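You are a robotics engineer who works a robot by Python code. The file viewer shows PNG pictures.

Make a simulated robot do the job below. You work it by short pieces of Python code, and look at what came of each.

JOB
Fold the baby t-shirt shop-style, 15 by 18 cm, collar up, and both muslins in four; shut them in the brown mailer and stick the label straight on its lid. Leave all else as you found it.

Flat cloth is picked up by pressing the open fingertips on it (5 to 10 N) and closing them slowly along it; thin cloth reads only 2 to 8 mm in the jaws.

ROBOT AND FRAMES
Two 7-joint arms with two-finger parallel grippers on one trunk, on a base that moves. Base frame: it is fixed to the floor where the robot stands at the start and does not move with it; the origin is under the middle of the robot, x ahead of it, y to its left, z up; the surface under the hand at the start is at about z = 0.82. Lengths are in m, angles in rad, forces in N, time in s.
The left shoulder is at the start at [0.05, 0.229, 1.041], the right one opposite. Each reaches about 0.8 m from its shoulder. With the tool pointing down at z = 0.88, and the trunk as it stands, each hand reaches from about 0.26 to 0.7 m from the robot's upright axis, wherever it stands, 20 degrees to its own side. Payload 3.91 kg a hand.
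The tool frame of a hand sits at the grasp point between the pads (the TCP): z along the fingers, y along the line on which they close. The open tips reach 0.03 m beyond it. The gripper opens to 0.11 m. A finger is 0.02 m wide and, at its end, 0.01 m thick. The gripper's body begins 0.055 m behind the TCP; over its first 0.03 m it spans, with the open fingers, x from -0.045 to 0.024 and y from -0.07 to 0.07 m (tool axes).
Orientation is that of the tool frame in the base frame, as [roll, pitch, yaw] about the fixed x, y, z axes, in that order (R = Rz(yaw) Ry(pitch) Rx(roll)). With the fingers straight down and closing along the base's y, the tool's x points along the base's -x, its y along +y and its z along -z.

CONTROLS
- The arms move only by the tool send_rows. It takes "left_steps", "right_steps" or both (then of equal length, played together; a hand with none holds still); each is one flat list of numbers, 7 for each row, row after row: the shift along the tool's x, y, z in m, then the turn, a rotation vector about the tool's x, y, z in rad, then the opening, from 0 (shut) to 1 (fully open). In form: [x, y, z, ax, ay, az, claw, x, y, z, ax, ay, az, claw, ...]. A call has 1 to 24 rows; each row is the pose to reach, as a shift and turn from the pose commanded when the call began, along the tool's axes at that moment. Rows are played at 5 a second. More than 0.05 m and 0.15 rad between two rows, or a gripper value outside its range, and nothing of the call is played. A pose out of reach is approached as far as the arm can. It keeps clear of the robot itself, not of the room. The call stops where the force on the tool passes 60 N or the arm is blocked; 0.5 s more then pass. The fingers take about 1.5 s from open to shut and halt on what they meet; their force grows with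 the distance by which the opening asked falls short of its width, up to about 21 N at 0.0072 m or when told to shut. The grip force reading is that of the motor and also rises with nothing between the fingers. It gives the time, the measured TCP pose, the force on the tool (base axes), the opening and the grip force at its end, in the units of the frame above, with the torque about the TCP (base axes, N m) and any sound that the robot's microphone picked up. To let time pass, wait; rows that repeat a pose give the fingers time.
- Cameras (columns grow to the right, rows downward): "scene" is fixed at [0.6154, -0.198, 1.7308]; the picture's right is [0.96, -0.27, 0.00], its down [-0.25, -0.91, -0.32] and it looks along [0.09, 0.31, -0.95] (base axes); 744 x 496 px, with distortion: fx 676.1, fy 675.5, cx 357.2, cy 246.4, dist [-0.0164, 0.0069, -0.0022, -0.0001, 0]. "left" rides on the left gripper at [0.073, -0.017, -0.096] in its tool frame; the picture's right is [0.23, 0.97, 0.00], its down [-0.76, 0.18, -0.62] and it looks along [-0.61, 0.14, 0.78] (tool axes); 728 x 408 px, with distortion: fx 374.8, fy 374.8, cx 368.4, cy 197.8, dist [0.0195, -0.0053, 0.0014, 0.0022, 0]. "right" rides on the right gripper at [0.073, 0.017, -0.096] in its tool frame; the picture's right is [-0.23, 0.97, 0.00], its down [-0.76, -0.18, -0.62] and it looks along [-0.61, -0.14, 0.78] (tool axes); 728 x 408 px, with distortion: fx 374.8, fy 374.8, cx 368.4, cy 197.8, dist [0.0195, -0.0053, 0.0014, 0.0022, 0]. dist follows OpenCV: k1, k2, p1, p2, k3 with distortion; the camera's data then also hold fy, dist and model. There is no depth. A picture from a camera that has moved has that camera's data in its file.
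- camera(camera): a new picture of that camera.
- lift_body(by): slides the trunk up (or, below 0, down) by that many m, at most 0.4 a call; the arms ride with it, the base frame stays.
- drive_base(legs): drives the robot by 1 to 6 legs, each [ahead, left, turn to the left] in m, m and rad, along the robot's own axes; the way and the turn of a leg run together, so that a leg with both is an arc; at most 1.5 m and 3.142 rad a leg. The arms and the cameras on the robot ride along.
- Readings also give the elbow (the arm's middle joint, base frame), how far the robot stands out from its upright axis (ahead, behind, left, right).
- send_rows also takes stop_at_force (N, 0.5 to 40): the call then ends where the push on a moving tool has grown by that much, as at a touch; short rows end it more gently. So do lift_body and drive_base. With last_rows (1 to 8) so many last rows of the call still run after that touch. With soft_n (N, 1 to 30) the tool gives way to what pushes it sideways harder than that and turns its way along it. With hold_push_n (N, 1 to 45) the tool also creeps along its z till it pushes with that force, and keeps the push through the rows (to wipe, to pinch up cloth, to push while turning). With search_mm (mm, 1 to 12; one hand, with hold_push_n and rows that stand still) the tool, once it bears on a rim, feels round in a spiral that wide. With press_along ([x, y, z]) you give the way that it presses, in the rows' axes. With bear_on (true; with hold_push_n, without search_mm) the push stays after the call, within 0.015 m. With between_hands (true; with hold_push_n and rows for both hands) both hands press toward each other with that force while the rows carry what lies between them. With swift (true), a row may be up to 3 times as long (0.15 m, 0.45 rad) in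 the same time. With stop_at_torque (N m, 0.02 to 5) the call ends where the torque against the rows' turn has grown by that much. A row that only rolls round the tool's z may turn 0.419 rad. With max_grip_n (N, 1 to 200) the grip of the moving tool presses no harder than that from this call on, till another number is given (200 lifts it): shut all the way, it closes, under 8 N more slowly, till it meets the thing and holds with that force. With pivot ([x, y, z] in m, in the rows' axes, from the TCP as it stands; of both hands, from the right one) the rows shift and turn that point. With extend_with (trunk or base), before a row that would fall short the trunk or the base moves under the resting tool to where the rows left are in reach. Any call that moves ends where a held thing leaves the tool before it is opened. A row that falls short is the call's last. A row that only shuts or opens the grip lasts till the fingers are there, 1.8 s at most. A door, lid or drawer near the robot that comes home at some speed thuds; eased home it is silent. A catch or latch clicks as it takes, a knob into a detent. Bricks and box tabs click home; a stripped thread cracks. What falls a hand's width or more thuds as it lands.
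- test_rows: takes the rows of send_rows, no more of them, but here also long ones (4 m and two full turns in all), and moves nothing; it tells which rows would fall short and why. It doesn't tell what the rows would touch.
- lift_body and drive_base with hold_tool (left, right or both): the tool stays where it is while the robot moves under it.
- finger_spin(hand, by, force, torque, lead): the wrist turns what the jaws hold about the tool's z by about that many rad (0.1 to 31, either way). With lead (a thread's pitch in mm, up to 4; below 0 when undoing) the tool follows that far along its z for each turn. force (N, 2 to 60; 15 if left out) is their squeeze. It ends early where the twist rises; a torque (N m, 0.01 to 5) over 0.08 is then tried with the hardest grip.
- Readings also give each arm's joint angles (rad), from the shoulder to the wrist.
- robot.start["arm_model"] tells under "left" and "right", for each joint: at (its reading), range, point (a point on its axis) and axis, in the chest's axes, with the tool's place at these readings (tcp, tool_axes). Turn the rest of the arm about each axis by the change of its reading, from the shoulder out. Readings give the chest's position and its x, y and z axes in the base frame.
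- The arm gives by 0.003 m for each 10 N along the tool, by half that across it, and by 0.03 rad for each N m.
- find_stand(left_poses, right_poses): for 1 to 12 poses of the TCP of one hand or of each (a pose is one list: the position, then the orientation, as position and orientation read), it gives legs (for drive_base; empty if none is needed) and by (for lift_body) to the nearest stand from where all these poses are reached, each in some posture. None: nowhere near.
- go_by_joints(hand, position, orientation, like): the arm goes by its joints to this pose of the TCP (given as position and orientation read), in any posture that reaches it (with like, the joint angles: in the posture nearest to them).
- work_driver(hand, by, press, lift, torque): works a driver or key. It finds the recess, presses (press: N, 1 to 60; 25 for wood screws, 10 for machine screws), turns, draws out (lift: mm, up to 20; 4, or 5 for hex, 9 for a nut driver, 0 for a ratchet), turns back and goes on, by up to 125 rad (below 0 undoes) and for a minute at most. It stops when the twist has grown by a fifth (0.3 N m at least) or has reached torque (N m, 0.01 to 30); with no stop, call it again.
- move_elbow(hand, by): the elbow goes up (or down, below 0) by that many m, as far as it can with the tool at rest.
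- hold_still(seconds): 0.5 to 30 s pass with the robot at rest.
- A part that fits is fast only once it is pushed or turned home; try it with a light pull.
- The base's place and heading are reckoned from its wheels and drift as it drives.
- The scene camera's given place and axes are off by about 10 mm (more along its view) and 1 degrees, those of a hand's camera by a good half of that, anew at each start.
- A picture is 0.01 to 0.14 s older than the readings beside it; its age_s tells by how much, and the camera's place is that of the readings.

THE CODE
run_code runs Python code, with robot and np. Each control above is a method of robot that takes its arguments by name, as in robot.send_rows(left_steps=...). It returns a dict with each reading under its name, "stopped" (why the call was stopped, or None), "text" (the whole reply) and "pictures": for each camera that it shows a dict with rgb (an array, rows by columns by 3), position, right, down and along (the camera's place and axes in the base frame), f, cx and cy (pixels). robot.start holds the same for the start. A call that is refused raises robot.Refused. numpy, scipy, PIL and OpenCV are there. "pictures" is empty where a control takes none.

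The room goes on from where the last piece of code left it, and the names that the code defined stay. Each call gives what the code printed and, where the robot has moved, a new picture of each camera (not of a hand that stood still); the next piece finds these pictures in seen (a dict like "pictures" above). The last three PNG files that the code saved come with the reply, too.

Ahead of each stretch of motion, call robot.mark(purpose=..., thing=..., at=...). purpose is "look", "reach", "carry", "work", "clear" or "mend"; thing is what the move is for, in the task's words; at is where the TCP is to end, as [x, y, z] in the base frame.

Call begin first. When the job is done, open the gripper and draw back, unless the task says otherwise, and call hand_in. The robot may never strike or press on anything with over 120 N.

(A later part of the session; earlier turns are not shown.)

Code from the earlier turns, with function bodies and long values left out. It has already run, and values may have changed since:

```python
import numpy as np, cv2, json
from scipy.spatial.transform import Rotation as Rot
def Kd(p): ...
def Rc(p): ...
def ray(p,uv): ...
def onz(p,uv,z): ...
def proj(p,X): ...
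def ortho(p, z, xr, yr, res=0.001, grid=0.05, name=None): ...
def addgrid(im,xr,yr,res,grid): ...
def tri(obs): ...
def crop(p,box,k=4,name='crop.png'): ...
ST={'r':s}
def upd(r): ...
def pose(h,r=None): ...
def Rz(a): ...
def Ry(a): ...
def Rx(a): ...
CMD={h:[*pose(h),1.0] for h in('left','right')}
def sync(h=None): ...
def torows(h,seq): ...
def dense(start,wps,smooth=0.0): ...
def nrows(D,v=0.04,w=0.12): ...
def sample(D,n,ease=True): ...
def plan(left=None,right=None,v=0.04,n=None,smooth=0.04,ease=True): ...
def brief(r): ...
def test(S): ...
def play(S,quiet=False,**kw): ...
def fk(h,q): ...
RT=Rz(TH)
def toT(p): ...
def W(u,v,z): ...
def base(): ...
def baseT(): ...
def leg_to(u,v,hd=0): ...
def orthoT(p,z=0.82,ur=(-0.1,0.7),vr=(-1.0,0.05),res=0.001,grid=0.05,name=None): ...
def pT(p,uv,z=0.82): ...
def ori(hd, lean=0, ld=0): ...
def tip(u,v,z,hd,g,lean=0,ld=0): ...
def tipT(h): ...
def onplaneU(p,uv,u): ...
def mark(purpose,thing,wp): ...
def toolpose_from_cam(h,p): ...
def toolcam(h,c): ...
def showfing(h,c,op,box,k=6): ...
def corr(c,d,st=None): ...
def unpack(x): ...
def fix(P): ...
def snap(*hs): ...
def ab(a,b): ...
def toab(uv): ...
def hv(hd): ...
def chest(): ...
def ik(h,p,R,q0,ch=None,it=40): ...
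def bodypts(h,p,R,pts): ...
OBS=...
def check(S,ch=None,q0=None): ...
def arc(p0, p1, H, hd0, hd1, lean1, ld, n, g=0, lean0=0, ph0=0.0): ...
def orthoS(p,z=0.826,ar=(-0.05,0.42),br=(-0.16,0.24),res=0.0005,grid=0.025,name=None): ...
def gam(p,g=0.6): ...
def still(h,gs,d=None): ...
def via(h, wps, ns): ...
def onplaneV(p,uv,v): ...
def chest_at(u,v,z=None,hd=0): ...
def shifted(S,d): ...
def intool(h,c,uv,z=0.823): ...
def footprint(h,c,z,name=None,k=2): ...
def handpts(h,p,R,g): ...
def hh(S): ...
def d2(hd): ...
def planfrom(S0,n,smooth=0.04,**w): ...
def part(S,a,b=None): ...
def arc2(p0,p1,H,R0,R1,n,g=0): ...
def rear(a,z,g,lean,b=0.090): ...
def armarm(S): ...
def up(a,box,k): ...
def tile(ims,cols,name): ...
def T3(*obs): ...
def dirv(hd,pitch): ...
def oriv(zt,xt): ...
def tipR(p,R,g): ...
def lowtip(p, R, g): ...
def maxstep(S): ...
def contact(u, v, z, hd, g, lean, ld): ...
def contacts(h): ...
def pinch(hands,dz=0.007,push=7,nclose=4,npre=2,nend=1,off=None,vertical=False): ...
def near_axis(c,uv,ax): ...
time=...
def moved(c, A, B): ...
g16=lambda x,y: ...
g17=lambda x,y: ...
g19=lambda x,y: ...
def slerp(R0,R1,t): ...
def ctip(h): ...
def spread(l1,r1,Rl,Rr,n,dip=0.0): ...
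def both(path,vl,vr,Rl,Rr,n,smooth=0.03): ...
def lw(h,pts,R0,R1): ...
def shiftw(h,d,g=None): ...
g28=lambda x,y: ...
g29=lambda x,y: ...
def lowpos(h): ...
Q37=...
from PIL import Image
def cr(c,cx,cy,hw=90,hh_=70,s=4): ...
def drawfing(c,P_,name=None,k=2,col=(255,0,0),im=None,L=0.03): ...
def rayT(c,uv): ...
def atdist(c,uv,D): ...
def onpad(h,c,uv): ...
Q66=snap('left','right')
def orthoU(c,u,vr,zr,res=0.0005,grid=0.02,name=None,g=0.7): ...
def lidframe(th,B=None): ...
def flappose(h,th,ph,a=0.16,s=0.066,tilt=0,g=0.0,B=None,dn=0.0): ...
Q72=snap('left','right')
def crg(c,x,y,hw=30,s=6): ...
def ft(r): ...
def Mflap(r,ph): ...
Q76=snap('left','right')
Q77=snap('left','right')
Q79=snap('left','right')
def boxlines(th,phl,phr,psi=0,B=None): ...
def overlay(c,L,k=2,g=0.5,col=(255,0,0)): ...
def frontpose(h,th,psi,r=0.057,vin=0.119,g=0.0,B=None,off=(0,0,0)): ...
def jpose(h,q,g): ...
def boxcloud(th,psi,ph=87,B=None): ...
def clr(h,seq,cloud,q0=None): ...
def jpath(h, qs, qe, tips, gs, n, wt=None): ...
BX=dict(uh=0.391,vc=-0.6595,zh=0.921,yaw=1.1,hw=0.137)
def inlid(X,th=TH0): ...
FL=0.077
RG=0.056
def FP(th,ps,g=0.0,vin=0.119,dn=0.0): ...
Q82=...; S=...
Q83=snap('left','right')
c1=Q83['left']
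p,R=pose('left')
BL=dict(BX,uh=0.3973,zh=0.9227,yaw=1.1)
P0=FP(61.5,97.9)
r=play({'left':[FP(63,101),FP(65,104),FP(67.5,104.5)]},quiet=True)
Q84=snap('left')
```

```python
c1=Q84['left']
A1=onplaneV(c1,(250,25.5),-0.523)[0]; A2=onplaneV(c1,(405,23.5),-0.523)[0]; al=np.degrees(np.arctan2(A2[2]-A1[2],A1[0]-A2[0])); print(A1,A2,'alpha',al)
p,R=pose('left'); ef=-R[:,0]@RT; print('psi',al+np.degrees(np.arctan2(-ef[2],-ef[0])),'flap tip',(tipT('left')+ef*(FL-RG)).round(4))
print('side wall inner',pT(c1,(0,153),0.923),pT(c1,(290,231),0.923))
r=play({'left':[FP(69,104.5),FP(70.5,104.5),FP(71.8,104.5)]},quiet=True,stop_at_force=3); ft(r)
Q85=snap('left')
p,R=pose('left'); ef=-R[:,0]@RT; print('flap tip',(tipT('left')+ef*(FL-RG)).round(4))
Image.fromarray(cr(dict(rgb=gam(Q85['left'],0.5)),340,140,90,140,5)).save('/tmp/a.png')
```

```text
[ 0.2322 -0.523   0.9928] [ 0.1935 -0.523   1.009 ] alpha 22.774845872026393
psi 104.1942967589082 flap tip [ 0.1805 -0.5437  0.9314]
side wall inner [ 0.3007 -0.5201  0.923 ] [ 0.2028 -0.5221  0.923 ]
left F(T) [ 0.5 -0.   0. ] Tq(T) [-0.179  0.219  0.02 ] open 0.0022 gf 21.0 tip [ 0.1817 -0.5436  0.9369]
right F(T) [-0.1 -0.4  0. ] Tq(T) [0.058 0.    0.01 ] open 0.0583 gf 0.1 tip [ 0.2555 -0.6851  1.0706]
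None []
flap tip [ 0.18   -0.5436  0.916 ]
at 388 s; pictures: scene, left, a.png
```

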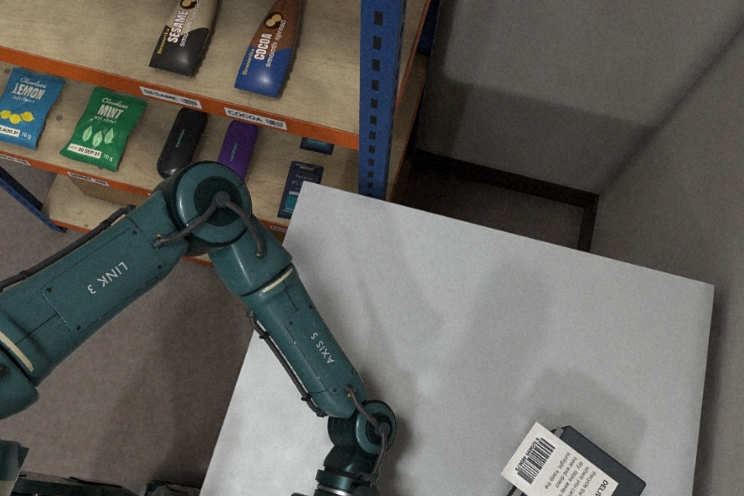

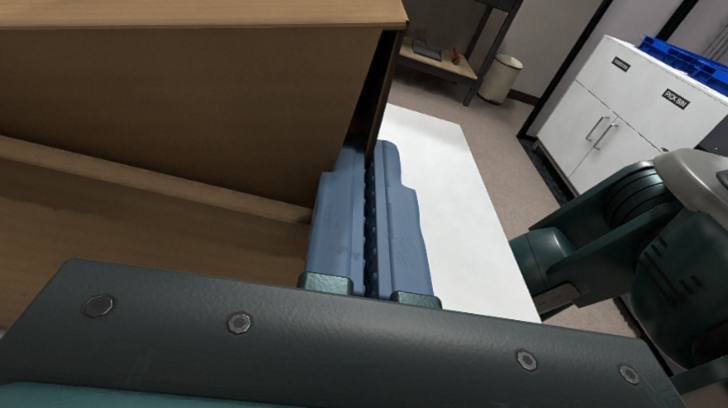

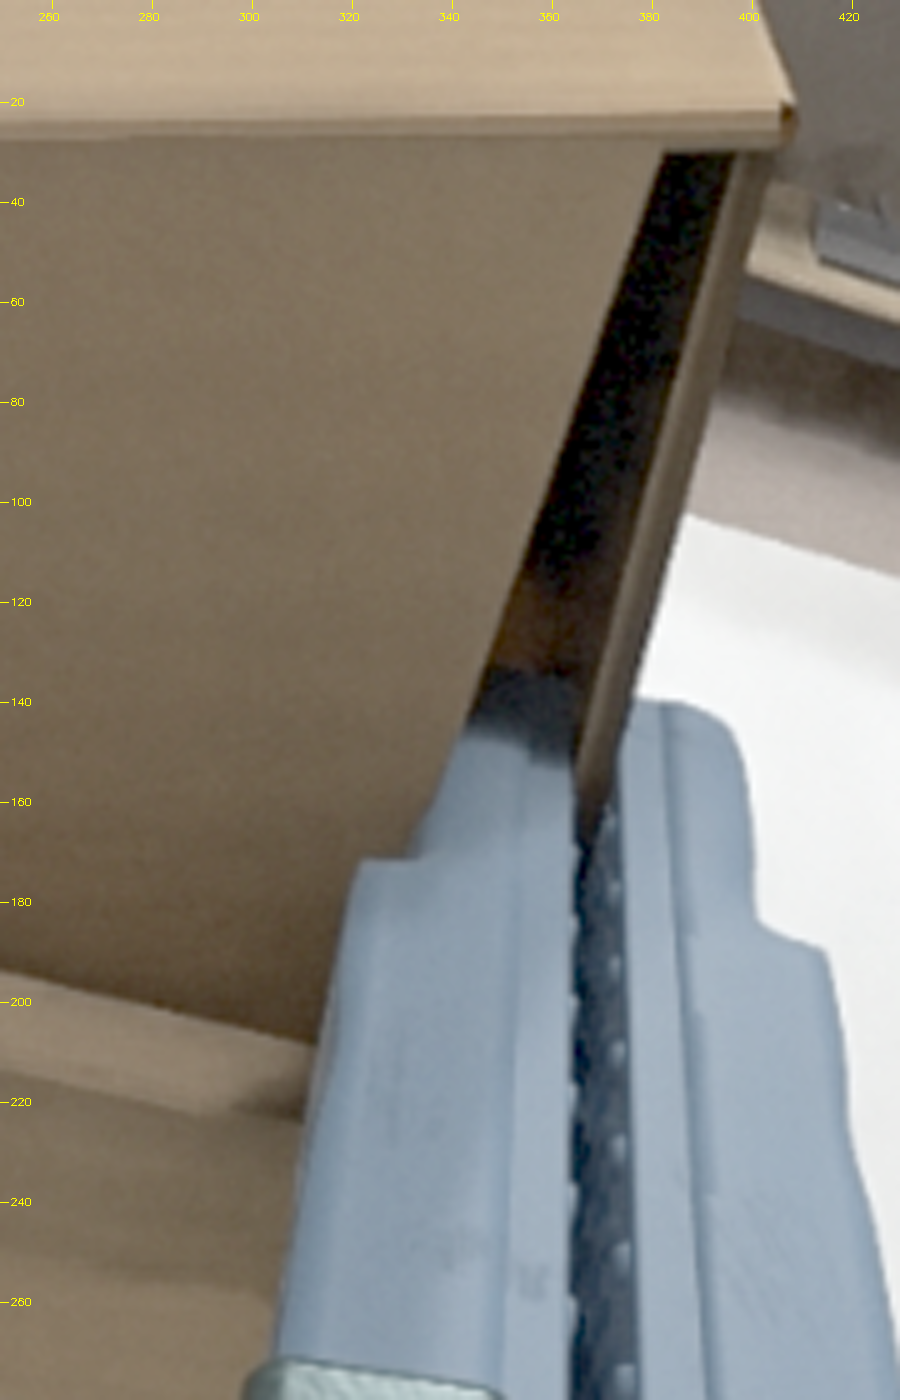

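```python
B1=tip(0.238,-0.662,0.995,1,0.06,0,0); B2=tip(0.238,-0.662,0.976,1,0.06,0,0)
S={'right':via('right',[B1],[4])}; hh(S)
mark('reach','brown mailer',B2)
r=play(S,quiet=True); ft(r)
r=play({'right':via('right',[B2],[4])},quiet=True,stop_at_force=1.5); ft(r)
Q86=snap('left','right')
```

```text
hand-hand min 0.098 at 3
left F(T) [ 0.3 -0.4 -0.7] Tq(T) [-0.191  0.258  0.03 ] open 0.0022 gf 21.4 tip [ 0.1815 -0.5436  0.9366]
right F(T) [-0.2 -0.2  0. ] Tq(T) [ 0.019 -0.012  0.02 ] open 0.0583 gf 0.2 tip [ 0.2381 -0.6616  0.9957]
None []
left F(T) [ 0.3  0.1 -0.7] Tq(T) [-0.097  0.199  0.   ] open 0.0022 gf 21.1 tip [ 0.1816 -0.5433  0.9365]
right F(T) [-0.2 -0.4  0.2] Tq(T) [ 0.057 -0.036  0.01 ] open 0.0583 gf 0.0 tip [ 0.2388 -0.6619  0.9832]
stopped in row 4 (right hand): the force on the tool changed by as much as was asked; the commanded pose now lies on the row's line, as far along as the tool got []
at 391 s; pictures: scene, right
```

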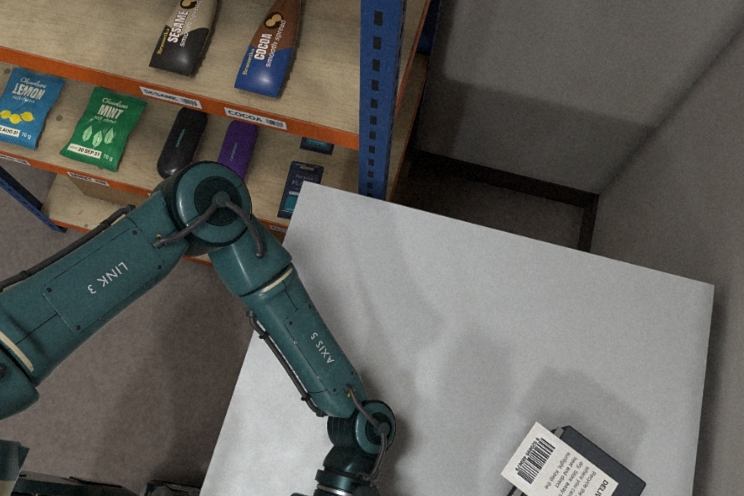

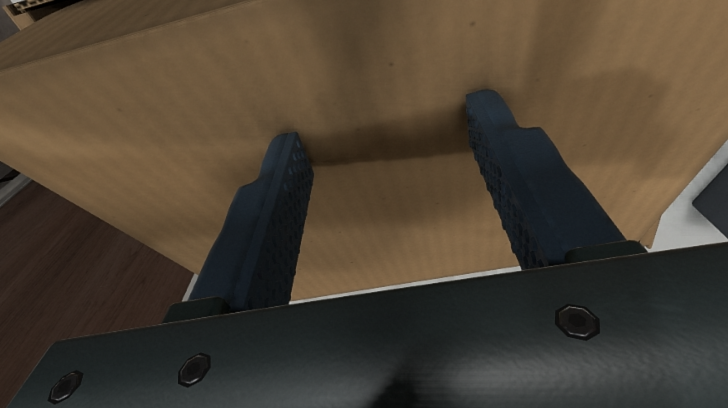

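```python
mark('clear','brown mailer',FP(71.8,104.5,0.013,vin=0.18))
seq=[FP(71.8,104.5,g,dn=-g/2+0.0005) for g in (0.006,0.010,0.013)]+[FP(71.6,104.5,0.013,vin=v,dn=-0.0065) for v in (0.125,0.14,0.16,0.18)]
r=play({'left':seq},quiet=True); ft(r)
Q87=snap('left','right')
```

```text
left F(T) [ 0.1 -0.1 -0.8] Tq(T) [-0.093 -0.021  0.   ] open 0.013 gf 0.2 tip [ 0.1738 -0.4823  0.9382]
right F(T) [ 0.2 -0.1  0.9] Tq(T) [ 0.041 -0.01   0.02 ] open 0.0583 gf 0.1 tip [ 0.2381 -0.6622  0.9835]
None []
at 393 s; pictures: scene, left
```

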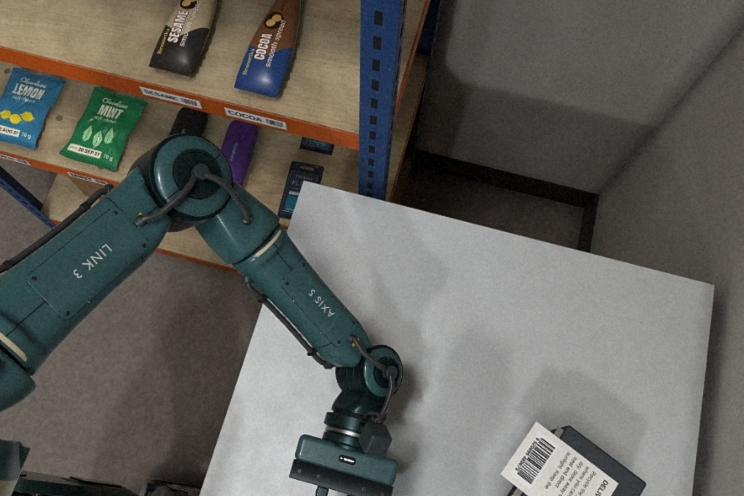

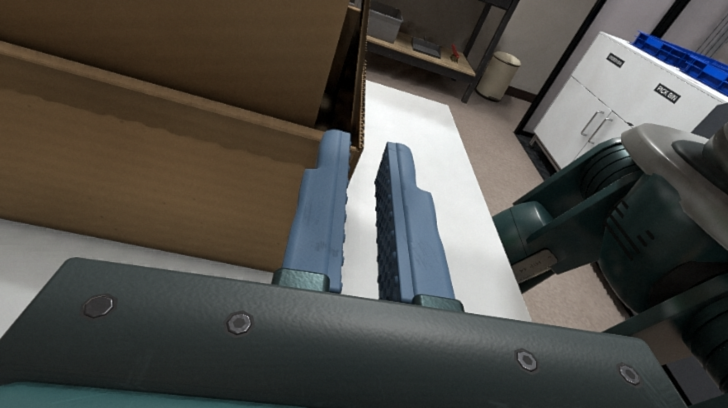

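```python
def BP(al,g=0.06): 
    a=np.radians(al); return tip(0.397-0.1775*np.cos(a)+0.010,-0.662,0.9258+0.1775*np.sin(a),1,g,0,0)
print(toT(BP(18.5)[0])-[0,0,0.03])
mark('work','brown mailer',BP(-1))
r=play({'right':[BP(al) for al in (17,14,11,8,5.5,3)]},quiet=True); ft(r)
r=play({'right':[BP(al) for al in (1.5,0,-1,-2)]},quiet=True,stop_at_force=8); ft(r); print(r['text'][-400:])
Q88=snap('left','right')
```

```text
[ 0.2387 -0.662   0.9821]
left F(T) [ 0.   0.  -0.8] Tq(T) [-0.093 -0.021  0.01 ] open 0.013 gf 0.1 tip [ 0.1738 -0.4827  0.9383]
right F(T) [-0.4 -0.3  0.8] Tq(T) [ 0.06  -0.022  0.   ] open 0.0583 gf 0.0 tip [ 0.2286 -0.6623  0.9352]
None []
left F(T) [ 0.   0.  -0.8] Tq(T) [-0.098 -0.012  0.01 ] open 0.013 gf 0.0 tip [ 0.1735 -0.4828  0.9385]
right F(T) [-0.9 -1.2  6.9] Tq(T) [-0.156 -0.071 -0.02 ] open 0.0583 gf 0.4 tip [ 0.2285 -0.662   0.9223]
None []
.573, -1.381, 1.372]
right_elbow: [0.2929, -0.6701, 1.199]
right joints allow a turn about the tool's z of: [1.571, -4.363]
trunk travel left (down, up): [-0.422, 0.081]
robot x, y, heading: [0.1318, -0.2555, -0.553]
stands out: [0.48, 0.3, 0.57, 0.33]
chest position: [0.1313, -0.2511, 1.2024]
chest axes: [[0.8509, -0.5253, 0.0006], [0.5253, 0.8509, 0.0001], [-0.0006, 0.0003, 1.0]]
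stops so far: 1
at 396 s; pictures: scene, right
```

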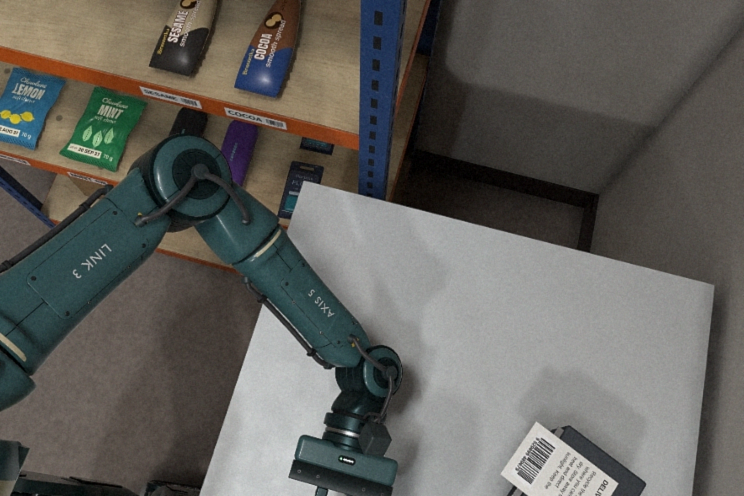

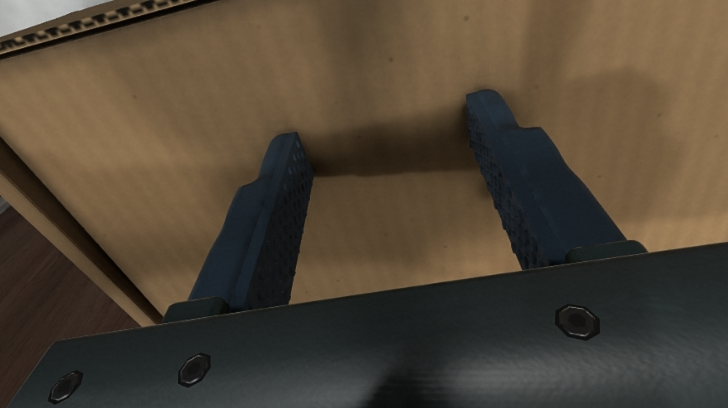

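```python
B3=tip(0.2285,-0.664,0.945,1,0.06,0,0); B4=tip(0.225,-0.72,1.03,1,0.06,5,0)
mark('clear','brown mailer',B4)
r=play(plan(right=[B3,B4],n=6,smooth=0.02),quiet=True); ft(r); time.sleep(1.5)
Q89=snap('left','right')
Image.fromarray(np.vstack([gam(Q88['left'],0.6),gam(Q89['left'],0.6)])).resize((1092,1224)).save('/tmp/a.png')
```

```text
left F(T) [-0.  -0.1 -1. ] Tq(T) [-0.129 -0.019  0.01 ] open 0.013 gf 0.0 tip [ 0.1739 -0.4829  0.9381]
right F(T) [-0.2 -0.3 -0.3] Tq(T) [ 0.05  -0.005  0.02 ] open 0.0583 gf 0.0 tip [ 0.2247 -0.7207  1.0303]
None []
at 397 s; pictures: scene, right, a.png
```

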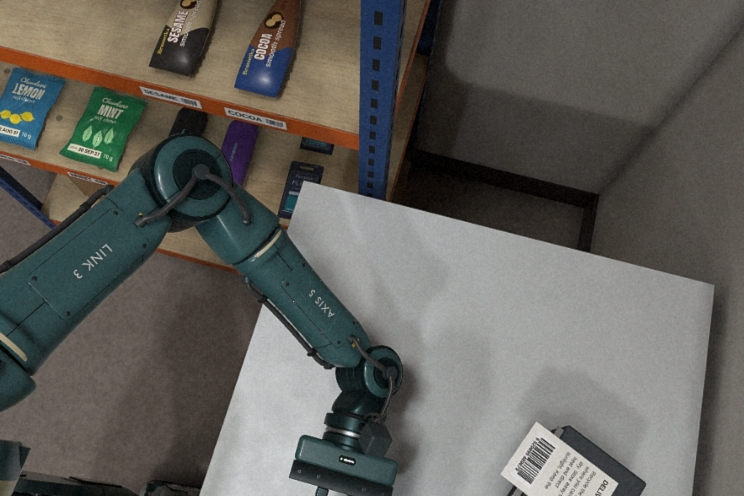

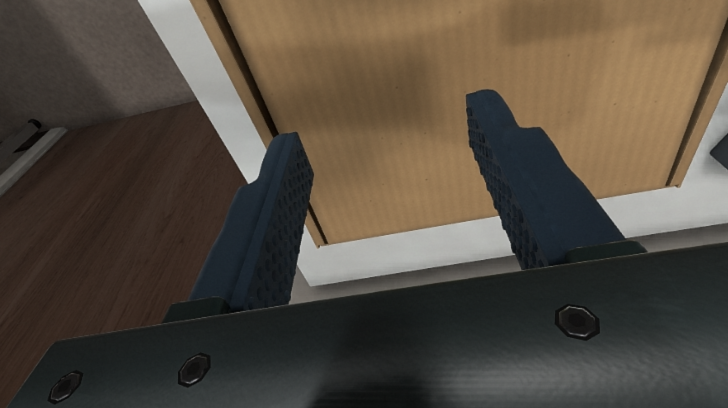

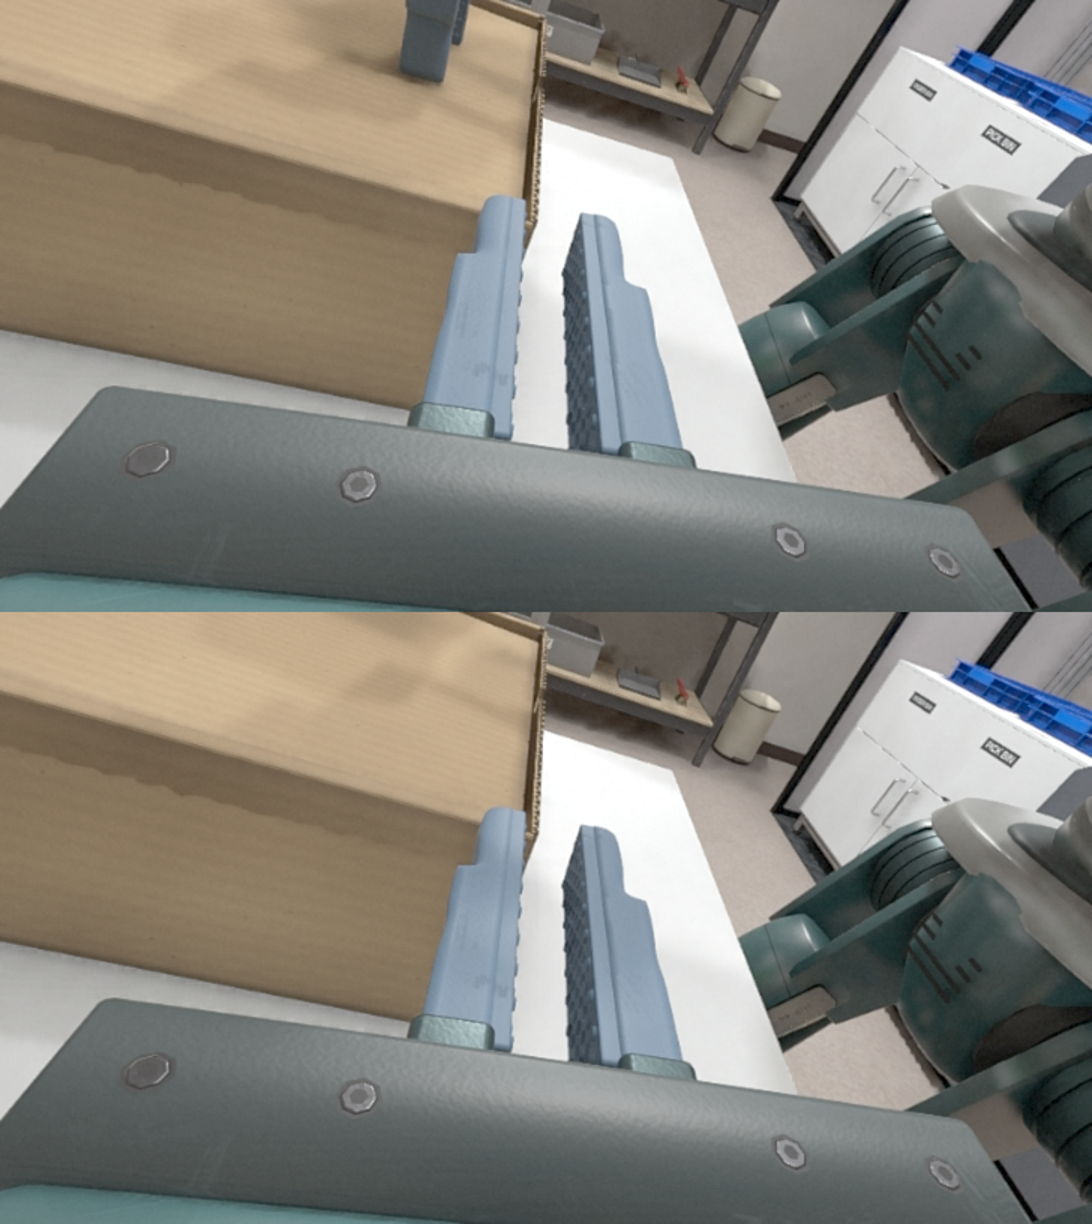

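```python
Ssc=snap('scene')['scene']
Image.fromarray(np.vstack([np.hstack([cr(dict(rgb=gam(Q79['left'],0.7)),560,125,90,60,4),cr(dict(rgb=gam(Q77['left'],0.7)),545,150,90,60,4)]),np.hstack([cr(dict(rgb=gam(Q76['left'],0.7)),520,190,90,60,4),cr(dict(rgb=gam(Q66['left'],0.7)),490,275,90,60,4)])])).save('/tmp/a.png')
Image.fromarray(np.hstack([cr(dict(rgb=gam(Q37['left'],0.7)),638,320,90,60,4),cr(dict(rgb=gam(Q72['left'],0.7)),630,60,90,60,4)])).save('/tmp/b.png')
```

```text
at 397 s; pictures: a.png, b.png
```

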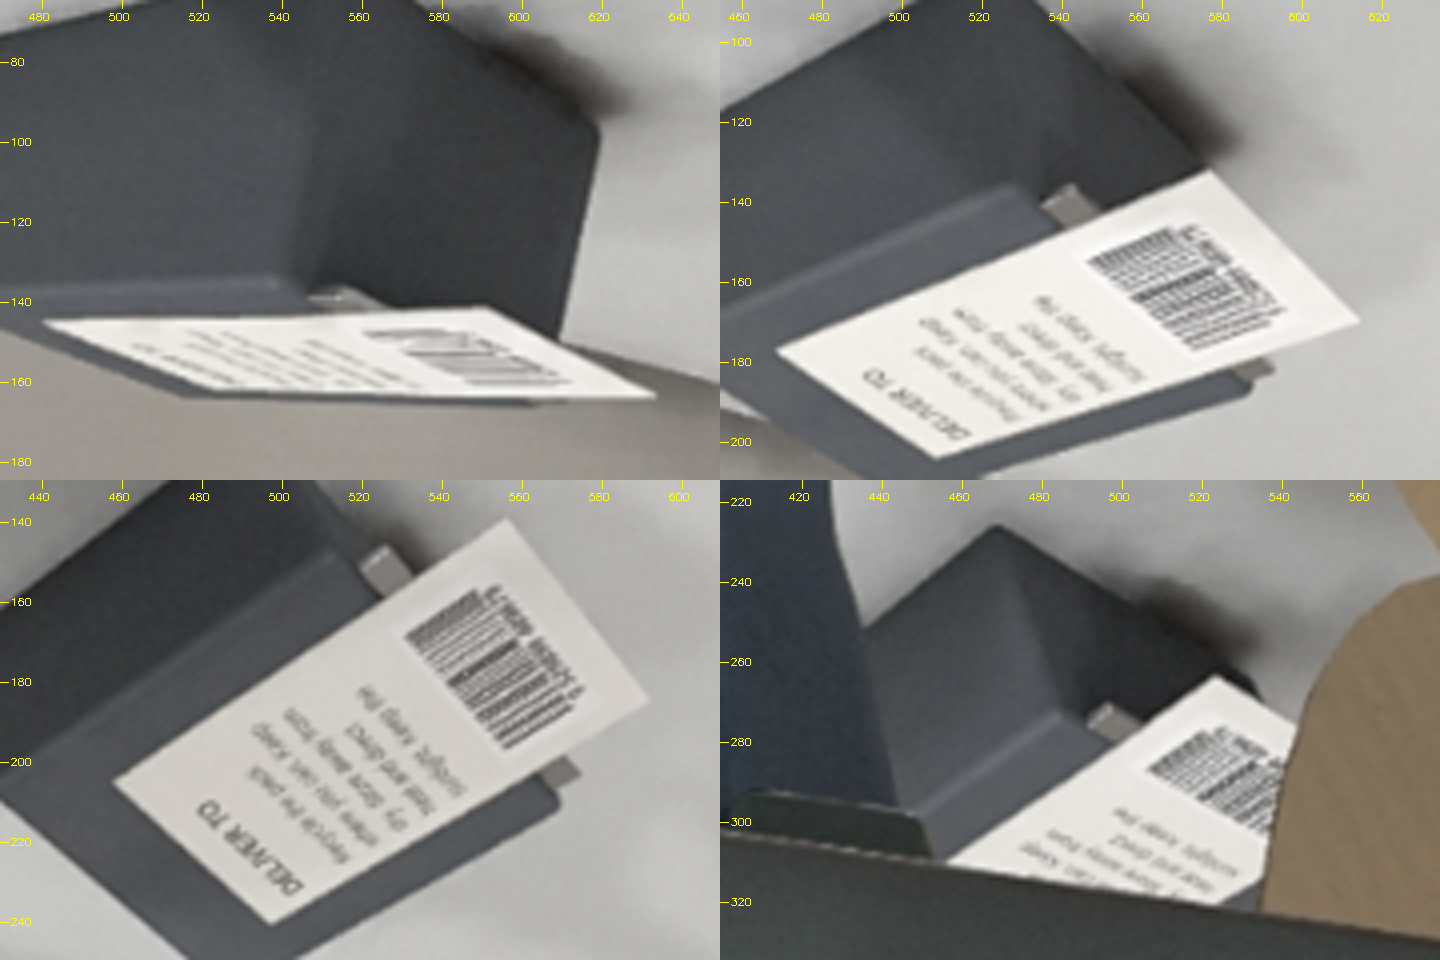

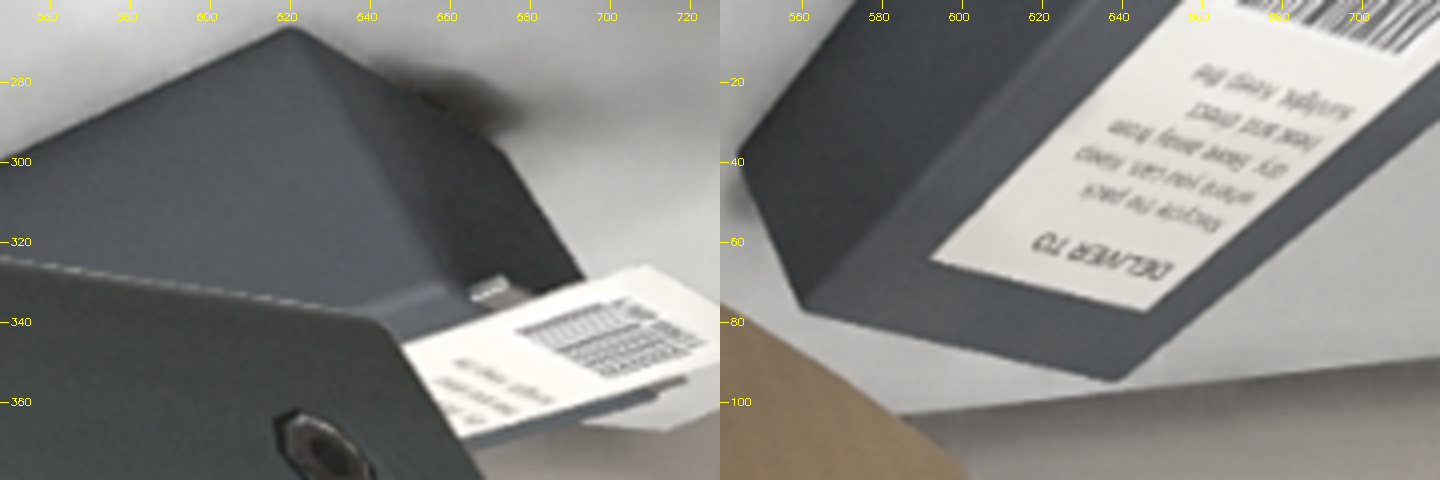

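```python
a,b,c_=Q79['left'],Q77['left'],Q76['left']
NR=T3((a,(591,141)),(b,(577,132)),(c_,(556,139))); NL=T3((a,(633,163.5)),(b,(614.5,169.5)),(c_,(591.5,184)))
FR=T3((a,(480,144.5)),(b,(469,177)),(c_,(458,204.5))); FLc=T3((a,(525,162)),(b,(508.5,204)),(c_,(497,240.5)))
BR=T3((b,(541,135.5)),(c_,(526,146)))
ax=((FR+FLc)-(NR+NL))/2; print('len',np.linalg.norm(ax),'wid',np.linalg.norm(NL-NR),'hd',np.degrees(np.arctan2(ax[1],ax[0])),np.degrees(np.arctan2(*(NL-NR)[[1,0]]))-90,'overhang',(BR-NR)@ax/np.linalg.norm(ax))
LN=(NR+NL)/2; LH=-23.0
qs=np.array(ST['r']['left_joint angles']); print(qs)
for side in (-1,1):
    xs=lambda hd: side*np.array([-np.sin(np.radians(hd)),np.cos(np.radians(hd)),0])
    Pk=tipR(LN+0.018*dirv(LH,0),oriv(dirv(LH,0),xs(LH)),0.02); Pl=tipR((0.225,-0.66,0.94),oriv(dirv(1,12),xs(1)),0)
    for q5,q6 in ((1.0,0.8),(-1.5,0.8),(1.5,-0.8),(-1.2,-0.8)):
        best=None
        for q7 in (-2.5,-1,1,2.5):
            q,e,pts=ik('left',Pk[0],Pk[1],[0.9,1.2,-1.4,1.5,q5,q6,q7],it=80)
            if best is None or e<best[1]-1e-4: best=(q,e,pts)
        q,e,pts=best; q2=q.copy()
        for t in np.linspace(0,1,12): q2,e2,p2=ik('left',Pk[0]*(1-t)+Pl[0]*t,slerp(Pk[1],Pl[1],t),q2)
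        print(side,round(e,3),q.round(2),toT(pts[3]).round(2),'->',round(e2,3),q2.round(2),toT(p2[3]).round(2))
```

```text
[ 0.3481 -0.3263  0.8928] [[-0.0, 0.0], [0.0, -0.0], [-0.0, 0.0]]
[ 0.3764 -0.2572  0.8943] [[-0.6, -0.3], [0.0, -0.1], [0.6, 0.1]]
[ 0.4527 -0.3702  0.894 ] [[-0.1, 0.0], [-0.2, -0.2], [0.3, 0.2]]
[ 0.4825 -0.2987  0.8946] [[-1.7, -0.7], [0.8, -0.0], [1.1, 0.3]]
[ 0.3654 -0.3481  0.8923] [[0.7, 0.3], [-0.7, -0.2]]
len 0.11367706452930604 wid 0.07468567466388717 hd -22.063480978358466 -22.271620447780677 overhang 0.024218077862929555
[ 0.721  1.21  -1.377  1.618 -0.056  1.148 -2.138]
-1 0.0 [ 0.85  1.14 -1.64  1.34  1.24  0.77  1.69] [-0.03 -0.17  1.1 ] -> 0.0 [ 0.58  0.33 -1.53  2.07  2.37  1.69 -0.14] [ 0.02 -0.37  0.95]
-1 0.0 [ 0.34  1.06 -0.86  1.34 -2.39 -0.56 -1.23] [-0.08 -0.18  1.05] -> 0.138 [-0.8  -0.4  -0.4   2.12 -2.86  0.14 -2.66] [-0.34 -0.57  0.99]
-1 0.0 [ 0.63  1.13 -1.31  1.34 -2.07 -0.69 -1.39] [-0.05 -0.17  1.08] -> 0.0 [ 0.93  0.29 -1.85  2.07 -0.51 -1.9  -3.  ] [ 0.09 -0.38  1.02]
-1 0.0 [ 0.82  1.14 -1.6   1.34 -1.92 -0.76 -1.44] [-0.04 -0.17  1.1 ] -> 0.0 [ 0.93  0.29 -1.85  2.07 -0.51 -1.9  -3.  ] [ 0.09 -0.38  1.02]
1 0.0 [ 0.8   1.14 -1.57  1.34  1.2   0.75 -1.44] [-0.04 -0.17  1.1 ] -> 0.0 [ 0.93  0.29 -1.85  2.07  2.63  1.9  -3.  ] [ 0.09 -0.38  1.02]
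1 0.0 [ 0.22  1.   -0.64  1.34  0.52  0.51 -1.09] [-0.09 -0.19  1.03] -> 0.0 [-0.53 -0.4  -0.57  2.07 -1.25 -0.47 -0.92] [-0.28 -0.57  0.95]
1 0.0 [ 0.21  0.99 -0.62  1.34  0.49  0.5  -1.07] [-0.09 -0.19  1.03] -> 0.0 [-0.53 -0.4  -0.57  2.07 -1.25 -0.47 -0.92] [-0.28 -0.57  0.95]
1 0.0 [ 0.75  1.14 -1.49  1.34 -1.97 -0.74  1.71] [-0.04 -0.17  1.1 ] -> 0.0 [ 0.47  0.32 -1.43  2.07 -0.84 -1.62 -0.22] [-0.01 -0.37  0.94]
at 397 s; pictures: none, as the robot has not moved
```

```python
LN=(NR+NL)/2; LH=-22.2
def leftx(hd): return np.array([-np.sin(np.radians(hd)),np.cos(np.radians(hd)),0])
RK=oriv(dirv(LH,4),leftx(LH))
# rail ends as the hand camera sees them
cl=Q89['left']; p,R=pose('left')
for uv in ((72,257),(640,338)):
    o=(np.array(cl['position'])-p)@R; d=ray(cl,uv)[0]@R; t=(-0.055-o[2])/d[2]; print('rail',(o+t*d).round(4))
PP=tipR(LN-0.025*dirv(LH,0)+[0,0,0.008],RK,0.03)
qe,e,pts=ik('left',PP[0],PP[1],[0.8,1.14,-1.5,1.4,1.2,0.75,-1.44]); print(qe.round(2),e)
qs=np.array(ST['r']['left_joint angles']); p0=tipT('left'); pe=LN-0.025*dirv(LH,0)+[0,0,0.008]
Lq,QQ=jpath('left',qs,qe,[p0,(0.215,-0.42,0.94),(0.29,-0.31,0.925),pe],(0.013,0.03),15)
print(np.abs(Lq[-1][0]-PP[0]).max(),Rot.from_matrix(Lq[-1][1].T@PP[1]).magnitude())
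Lq[-1]=PP
S={'left':Lq}
PBw=tip(0.31,-0.735,1.03,90,0.04,0,0)
S['right']=sample(dense(tuple(CMD['right']),[PBw],0),15)
maxstep(S); t=test(S); 
OBS['printer']=np.array([W(*(np.array([0.4113,-0.2541,0])*(1-a)*(1-b)+np.array([0.364,-0.368,0])*a*(1-b)+np.array([0.5075,-0.2945,0])*(1-a)*b+np.array([0.462,-0.404,0])*a*b+[0,0,z])) for a in np.linspace(0,1,13) for b in np.linspace(0,1,11) for z in (0.84,0.865,0.893)])
OBS.pop('lid',None)
check(S); cloud=boxcloud(90,90,B=dict(BX,uh=0.397)); clr('left',S['left'],cloud)
print([round(min((p+R@np.array([x,y,z]))[2] for x in (-0.024,0.024) for y in (-0.07,0.07) for z in (-0.055,-0.085)),3) for p,R,g in Lq])
```

```text
rail [ 0.024  -0.0552 -0.055 ]
rail [ 0.0242  0.0542 -0.055 ]
[ 0.74  1.3  -1.53  1.52  1.23  0.7  -1.49] 8.559663362158258e-05
2.199941112279724e-06 0.00012213904603693908
left maxstep 0.019 0.158
right maxstep 0.007 0.12
every row is in reach
left ikerr 0.0 {'wall': (0.108, 0), 'printer': (0.125, 1), 'shelf': (0.105, 9)} lowest body z 0.836 q [ 0.57  1.29 -1.31  1.52  1.16  0.65 -1.46] elbow [-0.0831 -0.1524  1.1174]
right ikerr 0.0 {'wall': (0.179, 0), 'printer': (0.385, 0), 'shelf': (0.683, 0)} lowest body z 1.101 q [ 1.71  0.33 -1.62  1.4   1.7  -1.59 -0.51] elbow [ 0.1464 -0.9871  1.2417]
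left clear [0.035, 0.047, 0.063, 0.078, 0.093, 0.108, 0.123, 0.139, 0.155, 0.171, 0.186, 0.197, 0.207, 0.215, 0.218]
[np.float64(0.902), np.float64(0.897), np.float64(0.893), np.float64(0.887), np.float64(0.88), np.float64(0.873), np.float64(0.867), np.float64(0.862), np.float64(0.858), np.float64(0.855), np.float64(0.852), np.float64(0.847), np.float64(0.841), np.float64(0.837), np.float64(0.838)]
at 397 s; pictures: scene
```

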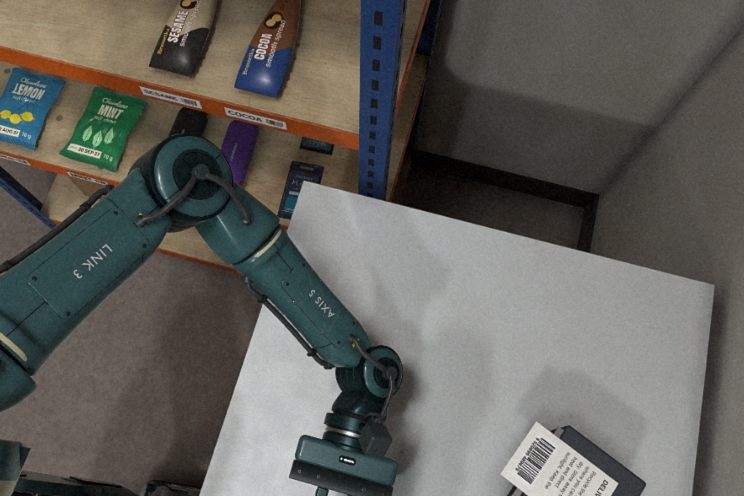

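```python
Lq,QQ=jpath('left',qs,qe,[p0,(0.215,-0.42,0.94),(0.29,-0.31,0.925),pe],(0.013,0.03),17); Lq[-1]=PP
S={'left':Lq,'right':sample(dense(tuple(CMD['right']),[PBw],0),17)}
maxstep(S); t=test(S)
if 'every row' in t['text']:
    mark('reach','label',PP)
    r=play(S); print(tipT('left'))
    Q90=snap('left','right','scene')
    L=[[NR,NL,FLc,FR,NR]]
    Image.fromarray(overlay(Q90['left'],L,g=0.7)).save('/tmp/a.png')
```

```text
left maxstep 0.017 0.139
right maxstep 0.006 0.108
every row is in reach
t=401.1 stop=None
 left: T=[ 0.3107 -0.2699  0.899 ] F=[-0.2, 0.2, -0.5] open=0.0295 gf=0.1 q=[0.576, 1.286, -1.326, 1.506, 1.148, 0.653, -1.447]
 right: T=[ 0.3096 -0.735   1.0598] F=[-0.4, -0.2, -0.2] open=0.0409 gf=0.0 q=[1.689, 0.33, -1.595, 1.395, 1.688, -1.609, -0.51]
 left joints allow a turn about the tool's z of: [1.571, -4.363]
 right joints allow a turn about the tool's z of: [3.491, -2.443]
 stops so far: 1
[ 0.3383 -0.2813  0.8967]
at 401 s; pictures: scene, right, left, a.png
```

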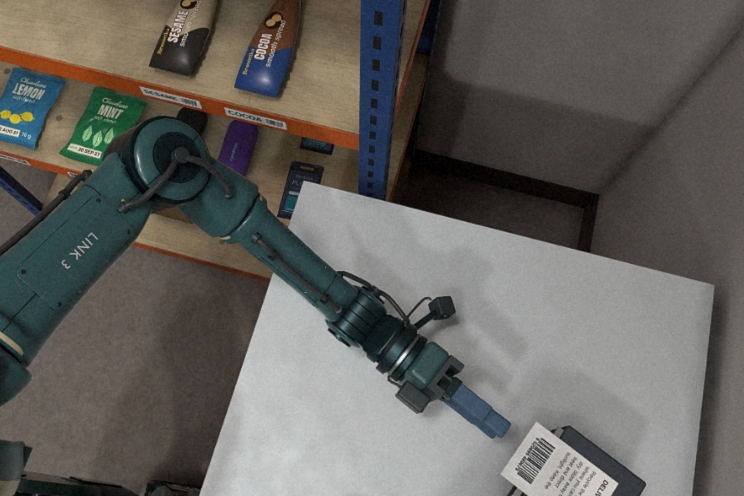

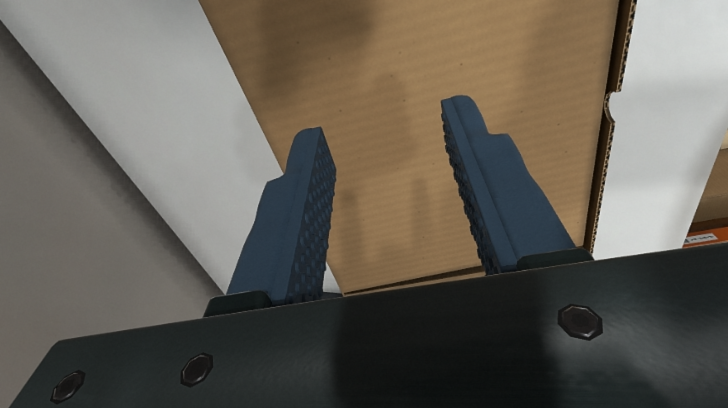

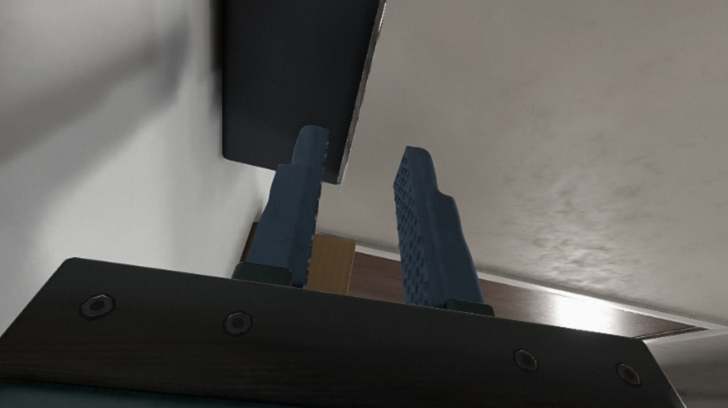

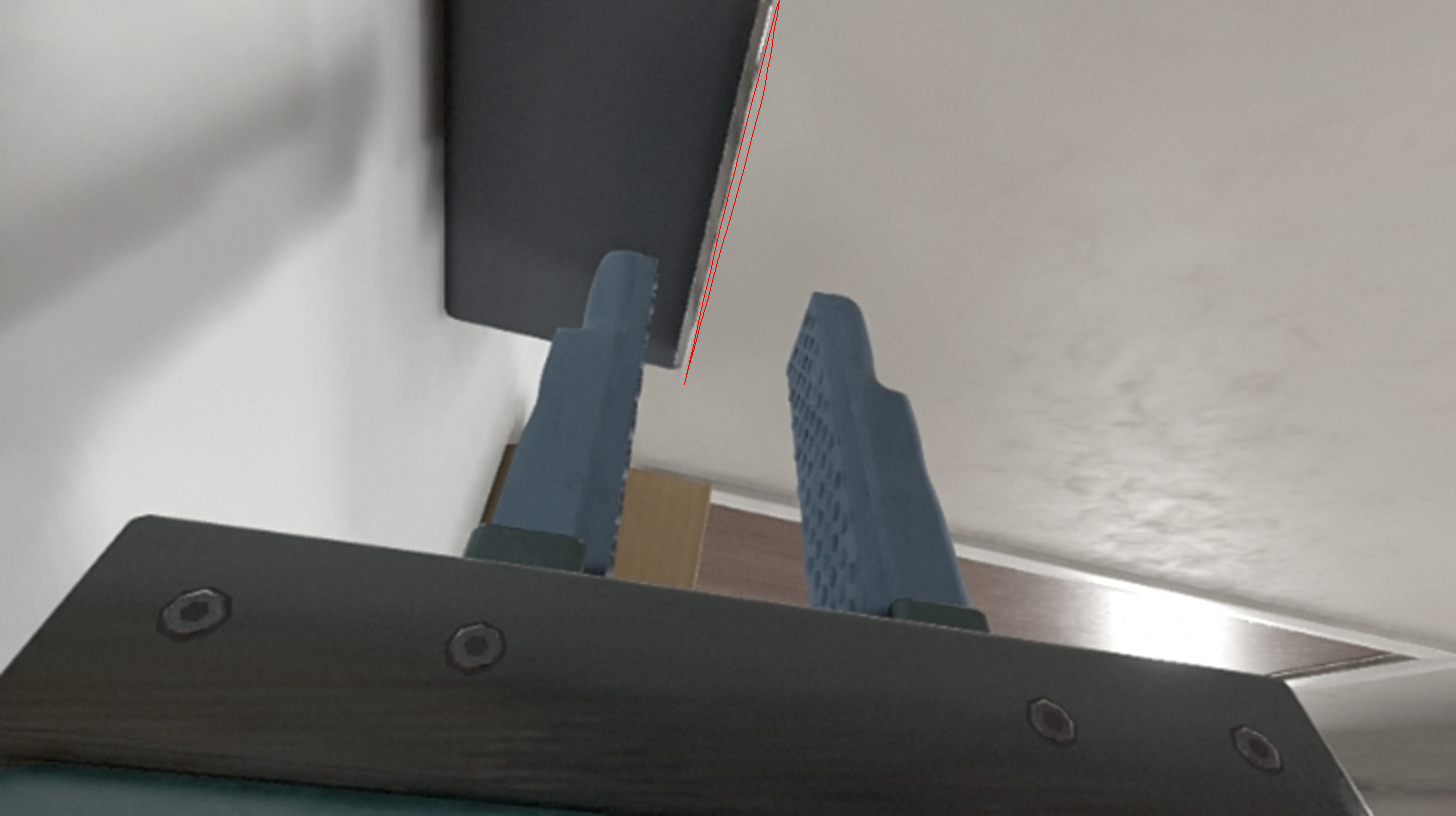

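```python
offL=np.array([0.0007,-0.001,0.0048])
GK=tipR(LN+0.017*dirv(LH,0)+[0,0,0.0035]+offL,RK,0.022)
mark('reach','label',GK)
r=play({'left':via('left',[GK],[4])},quiet=True); ft(r)
r=play({'left':via('left',[(GK[0],GK[1],0),(GK[0],GK[1],0)],[3,1])},quiet=True,max_grip_n=20); ft(r)
Q91=snap('left','scene')
```

```text
left F(T) [-0.2  0.2 -0.6] Tq(T) [-0.024 -0.096 -0.01 ] open 0.0214 gf 0.2 tip [ 0.3779 -0.2985  0.8965]
right F(T) [-0.2 -0.2 -0.2] Tq(T) [ 0.038 -0.024  0.02 ] open 0.0409 gf 0.0 tip [ 0.3094 -0.735   1.03  ]
None []
left F(T) [-0.2  0.7 -0.7] Tq(T) [ 0.047 -0.135 -0.09 ] open 0.0003 gf 20.2 tip [ 0.3779 -0.2985  0.8964]
right F(T) [-0.2 -0.4 -0.2] Tq(T) [ 0.043 -0.032  0.01 ] open 0.0409 gf 0.0 tip [ 0.3094 -0.735   1.0299]
None []
at 404 s; pictures: scene, left
```

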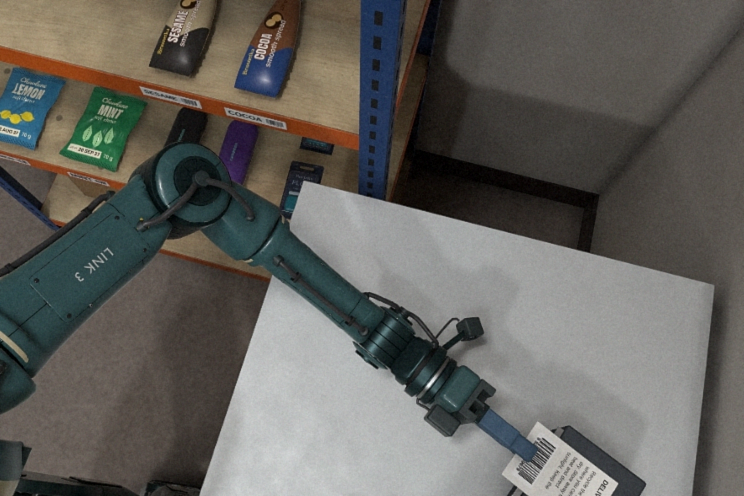

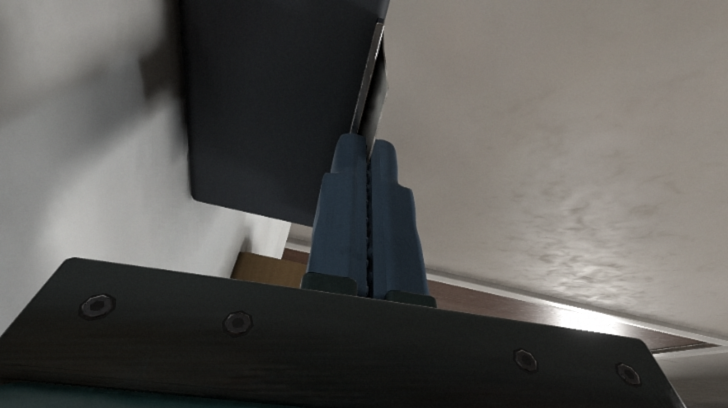

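```python
d=dirv(LH,0)
K1=tipR(LN+0.008*d+[0,0,0.02]+offL,oriv(dirv(LH,6),leftx(LH)),0); K2=tipR(LN-0.02*d+[0,0,0.05]+offL,oriv(dirv(LH,8),leftx(LH)),0)
mark('carry','label',K2)
r=play({'left':via('left',[K1,K2],[3,3])},quiet=True,stop_at_force=5); ft(r)
Q92=snap('left','scene')
Image.fromarray(np.hstack([cr(dict(rgb=gam(Q91['scene'],0.8)),560,430,90,66,4),cr(dict(rgb=gam(Q92['scene'],0.8)),560,430,90,66,4)])).save('/tmp/a.png')
```

```text
left F(T) [-0.2  0.3 -0.7] Tq(T) [-0.046 -0.098 -0.04 ] open 0.0003 gf 20.7 tip [ 0.3444 -0.2849  0.9426]
right F(T) [-0.3 -0.3 -0.2] Tq(T) [ 0.034 -0.038  0.01 ] open 0.0409 gf 0.0 tip [ 0.3093 -0.7351  1.03  ]
None []
at 406 s; pictures: scene, left, a.png
```

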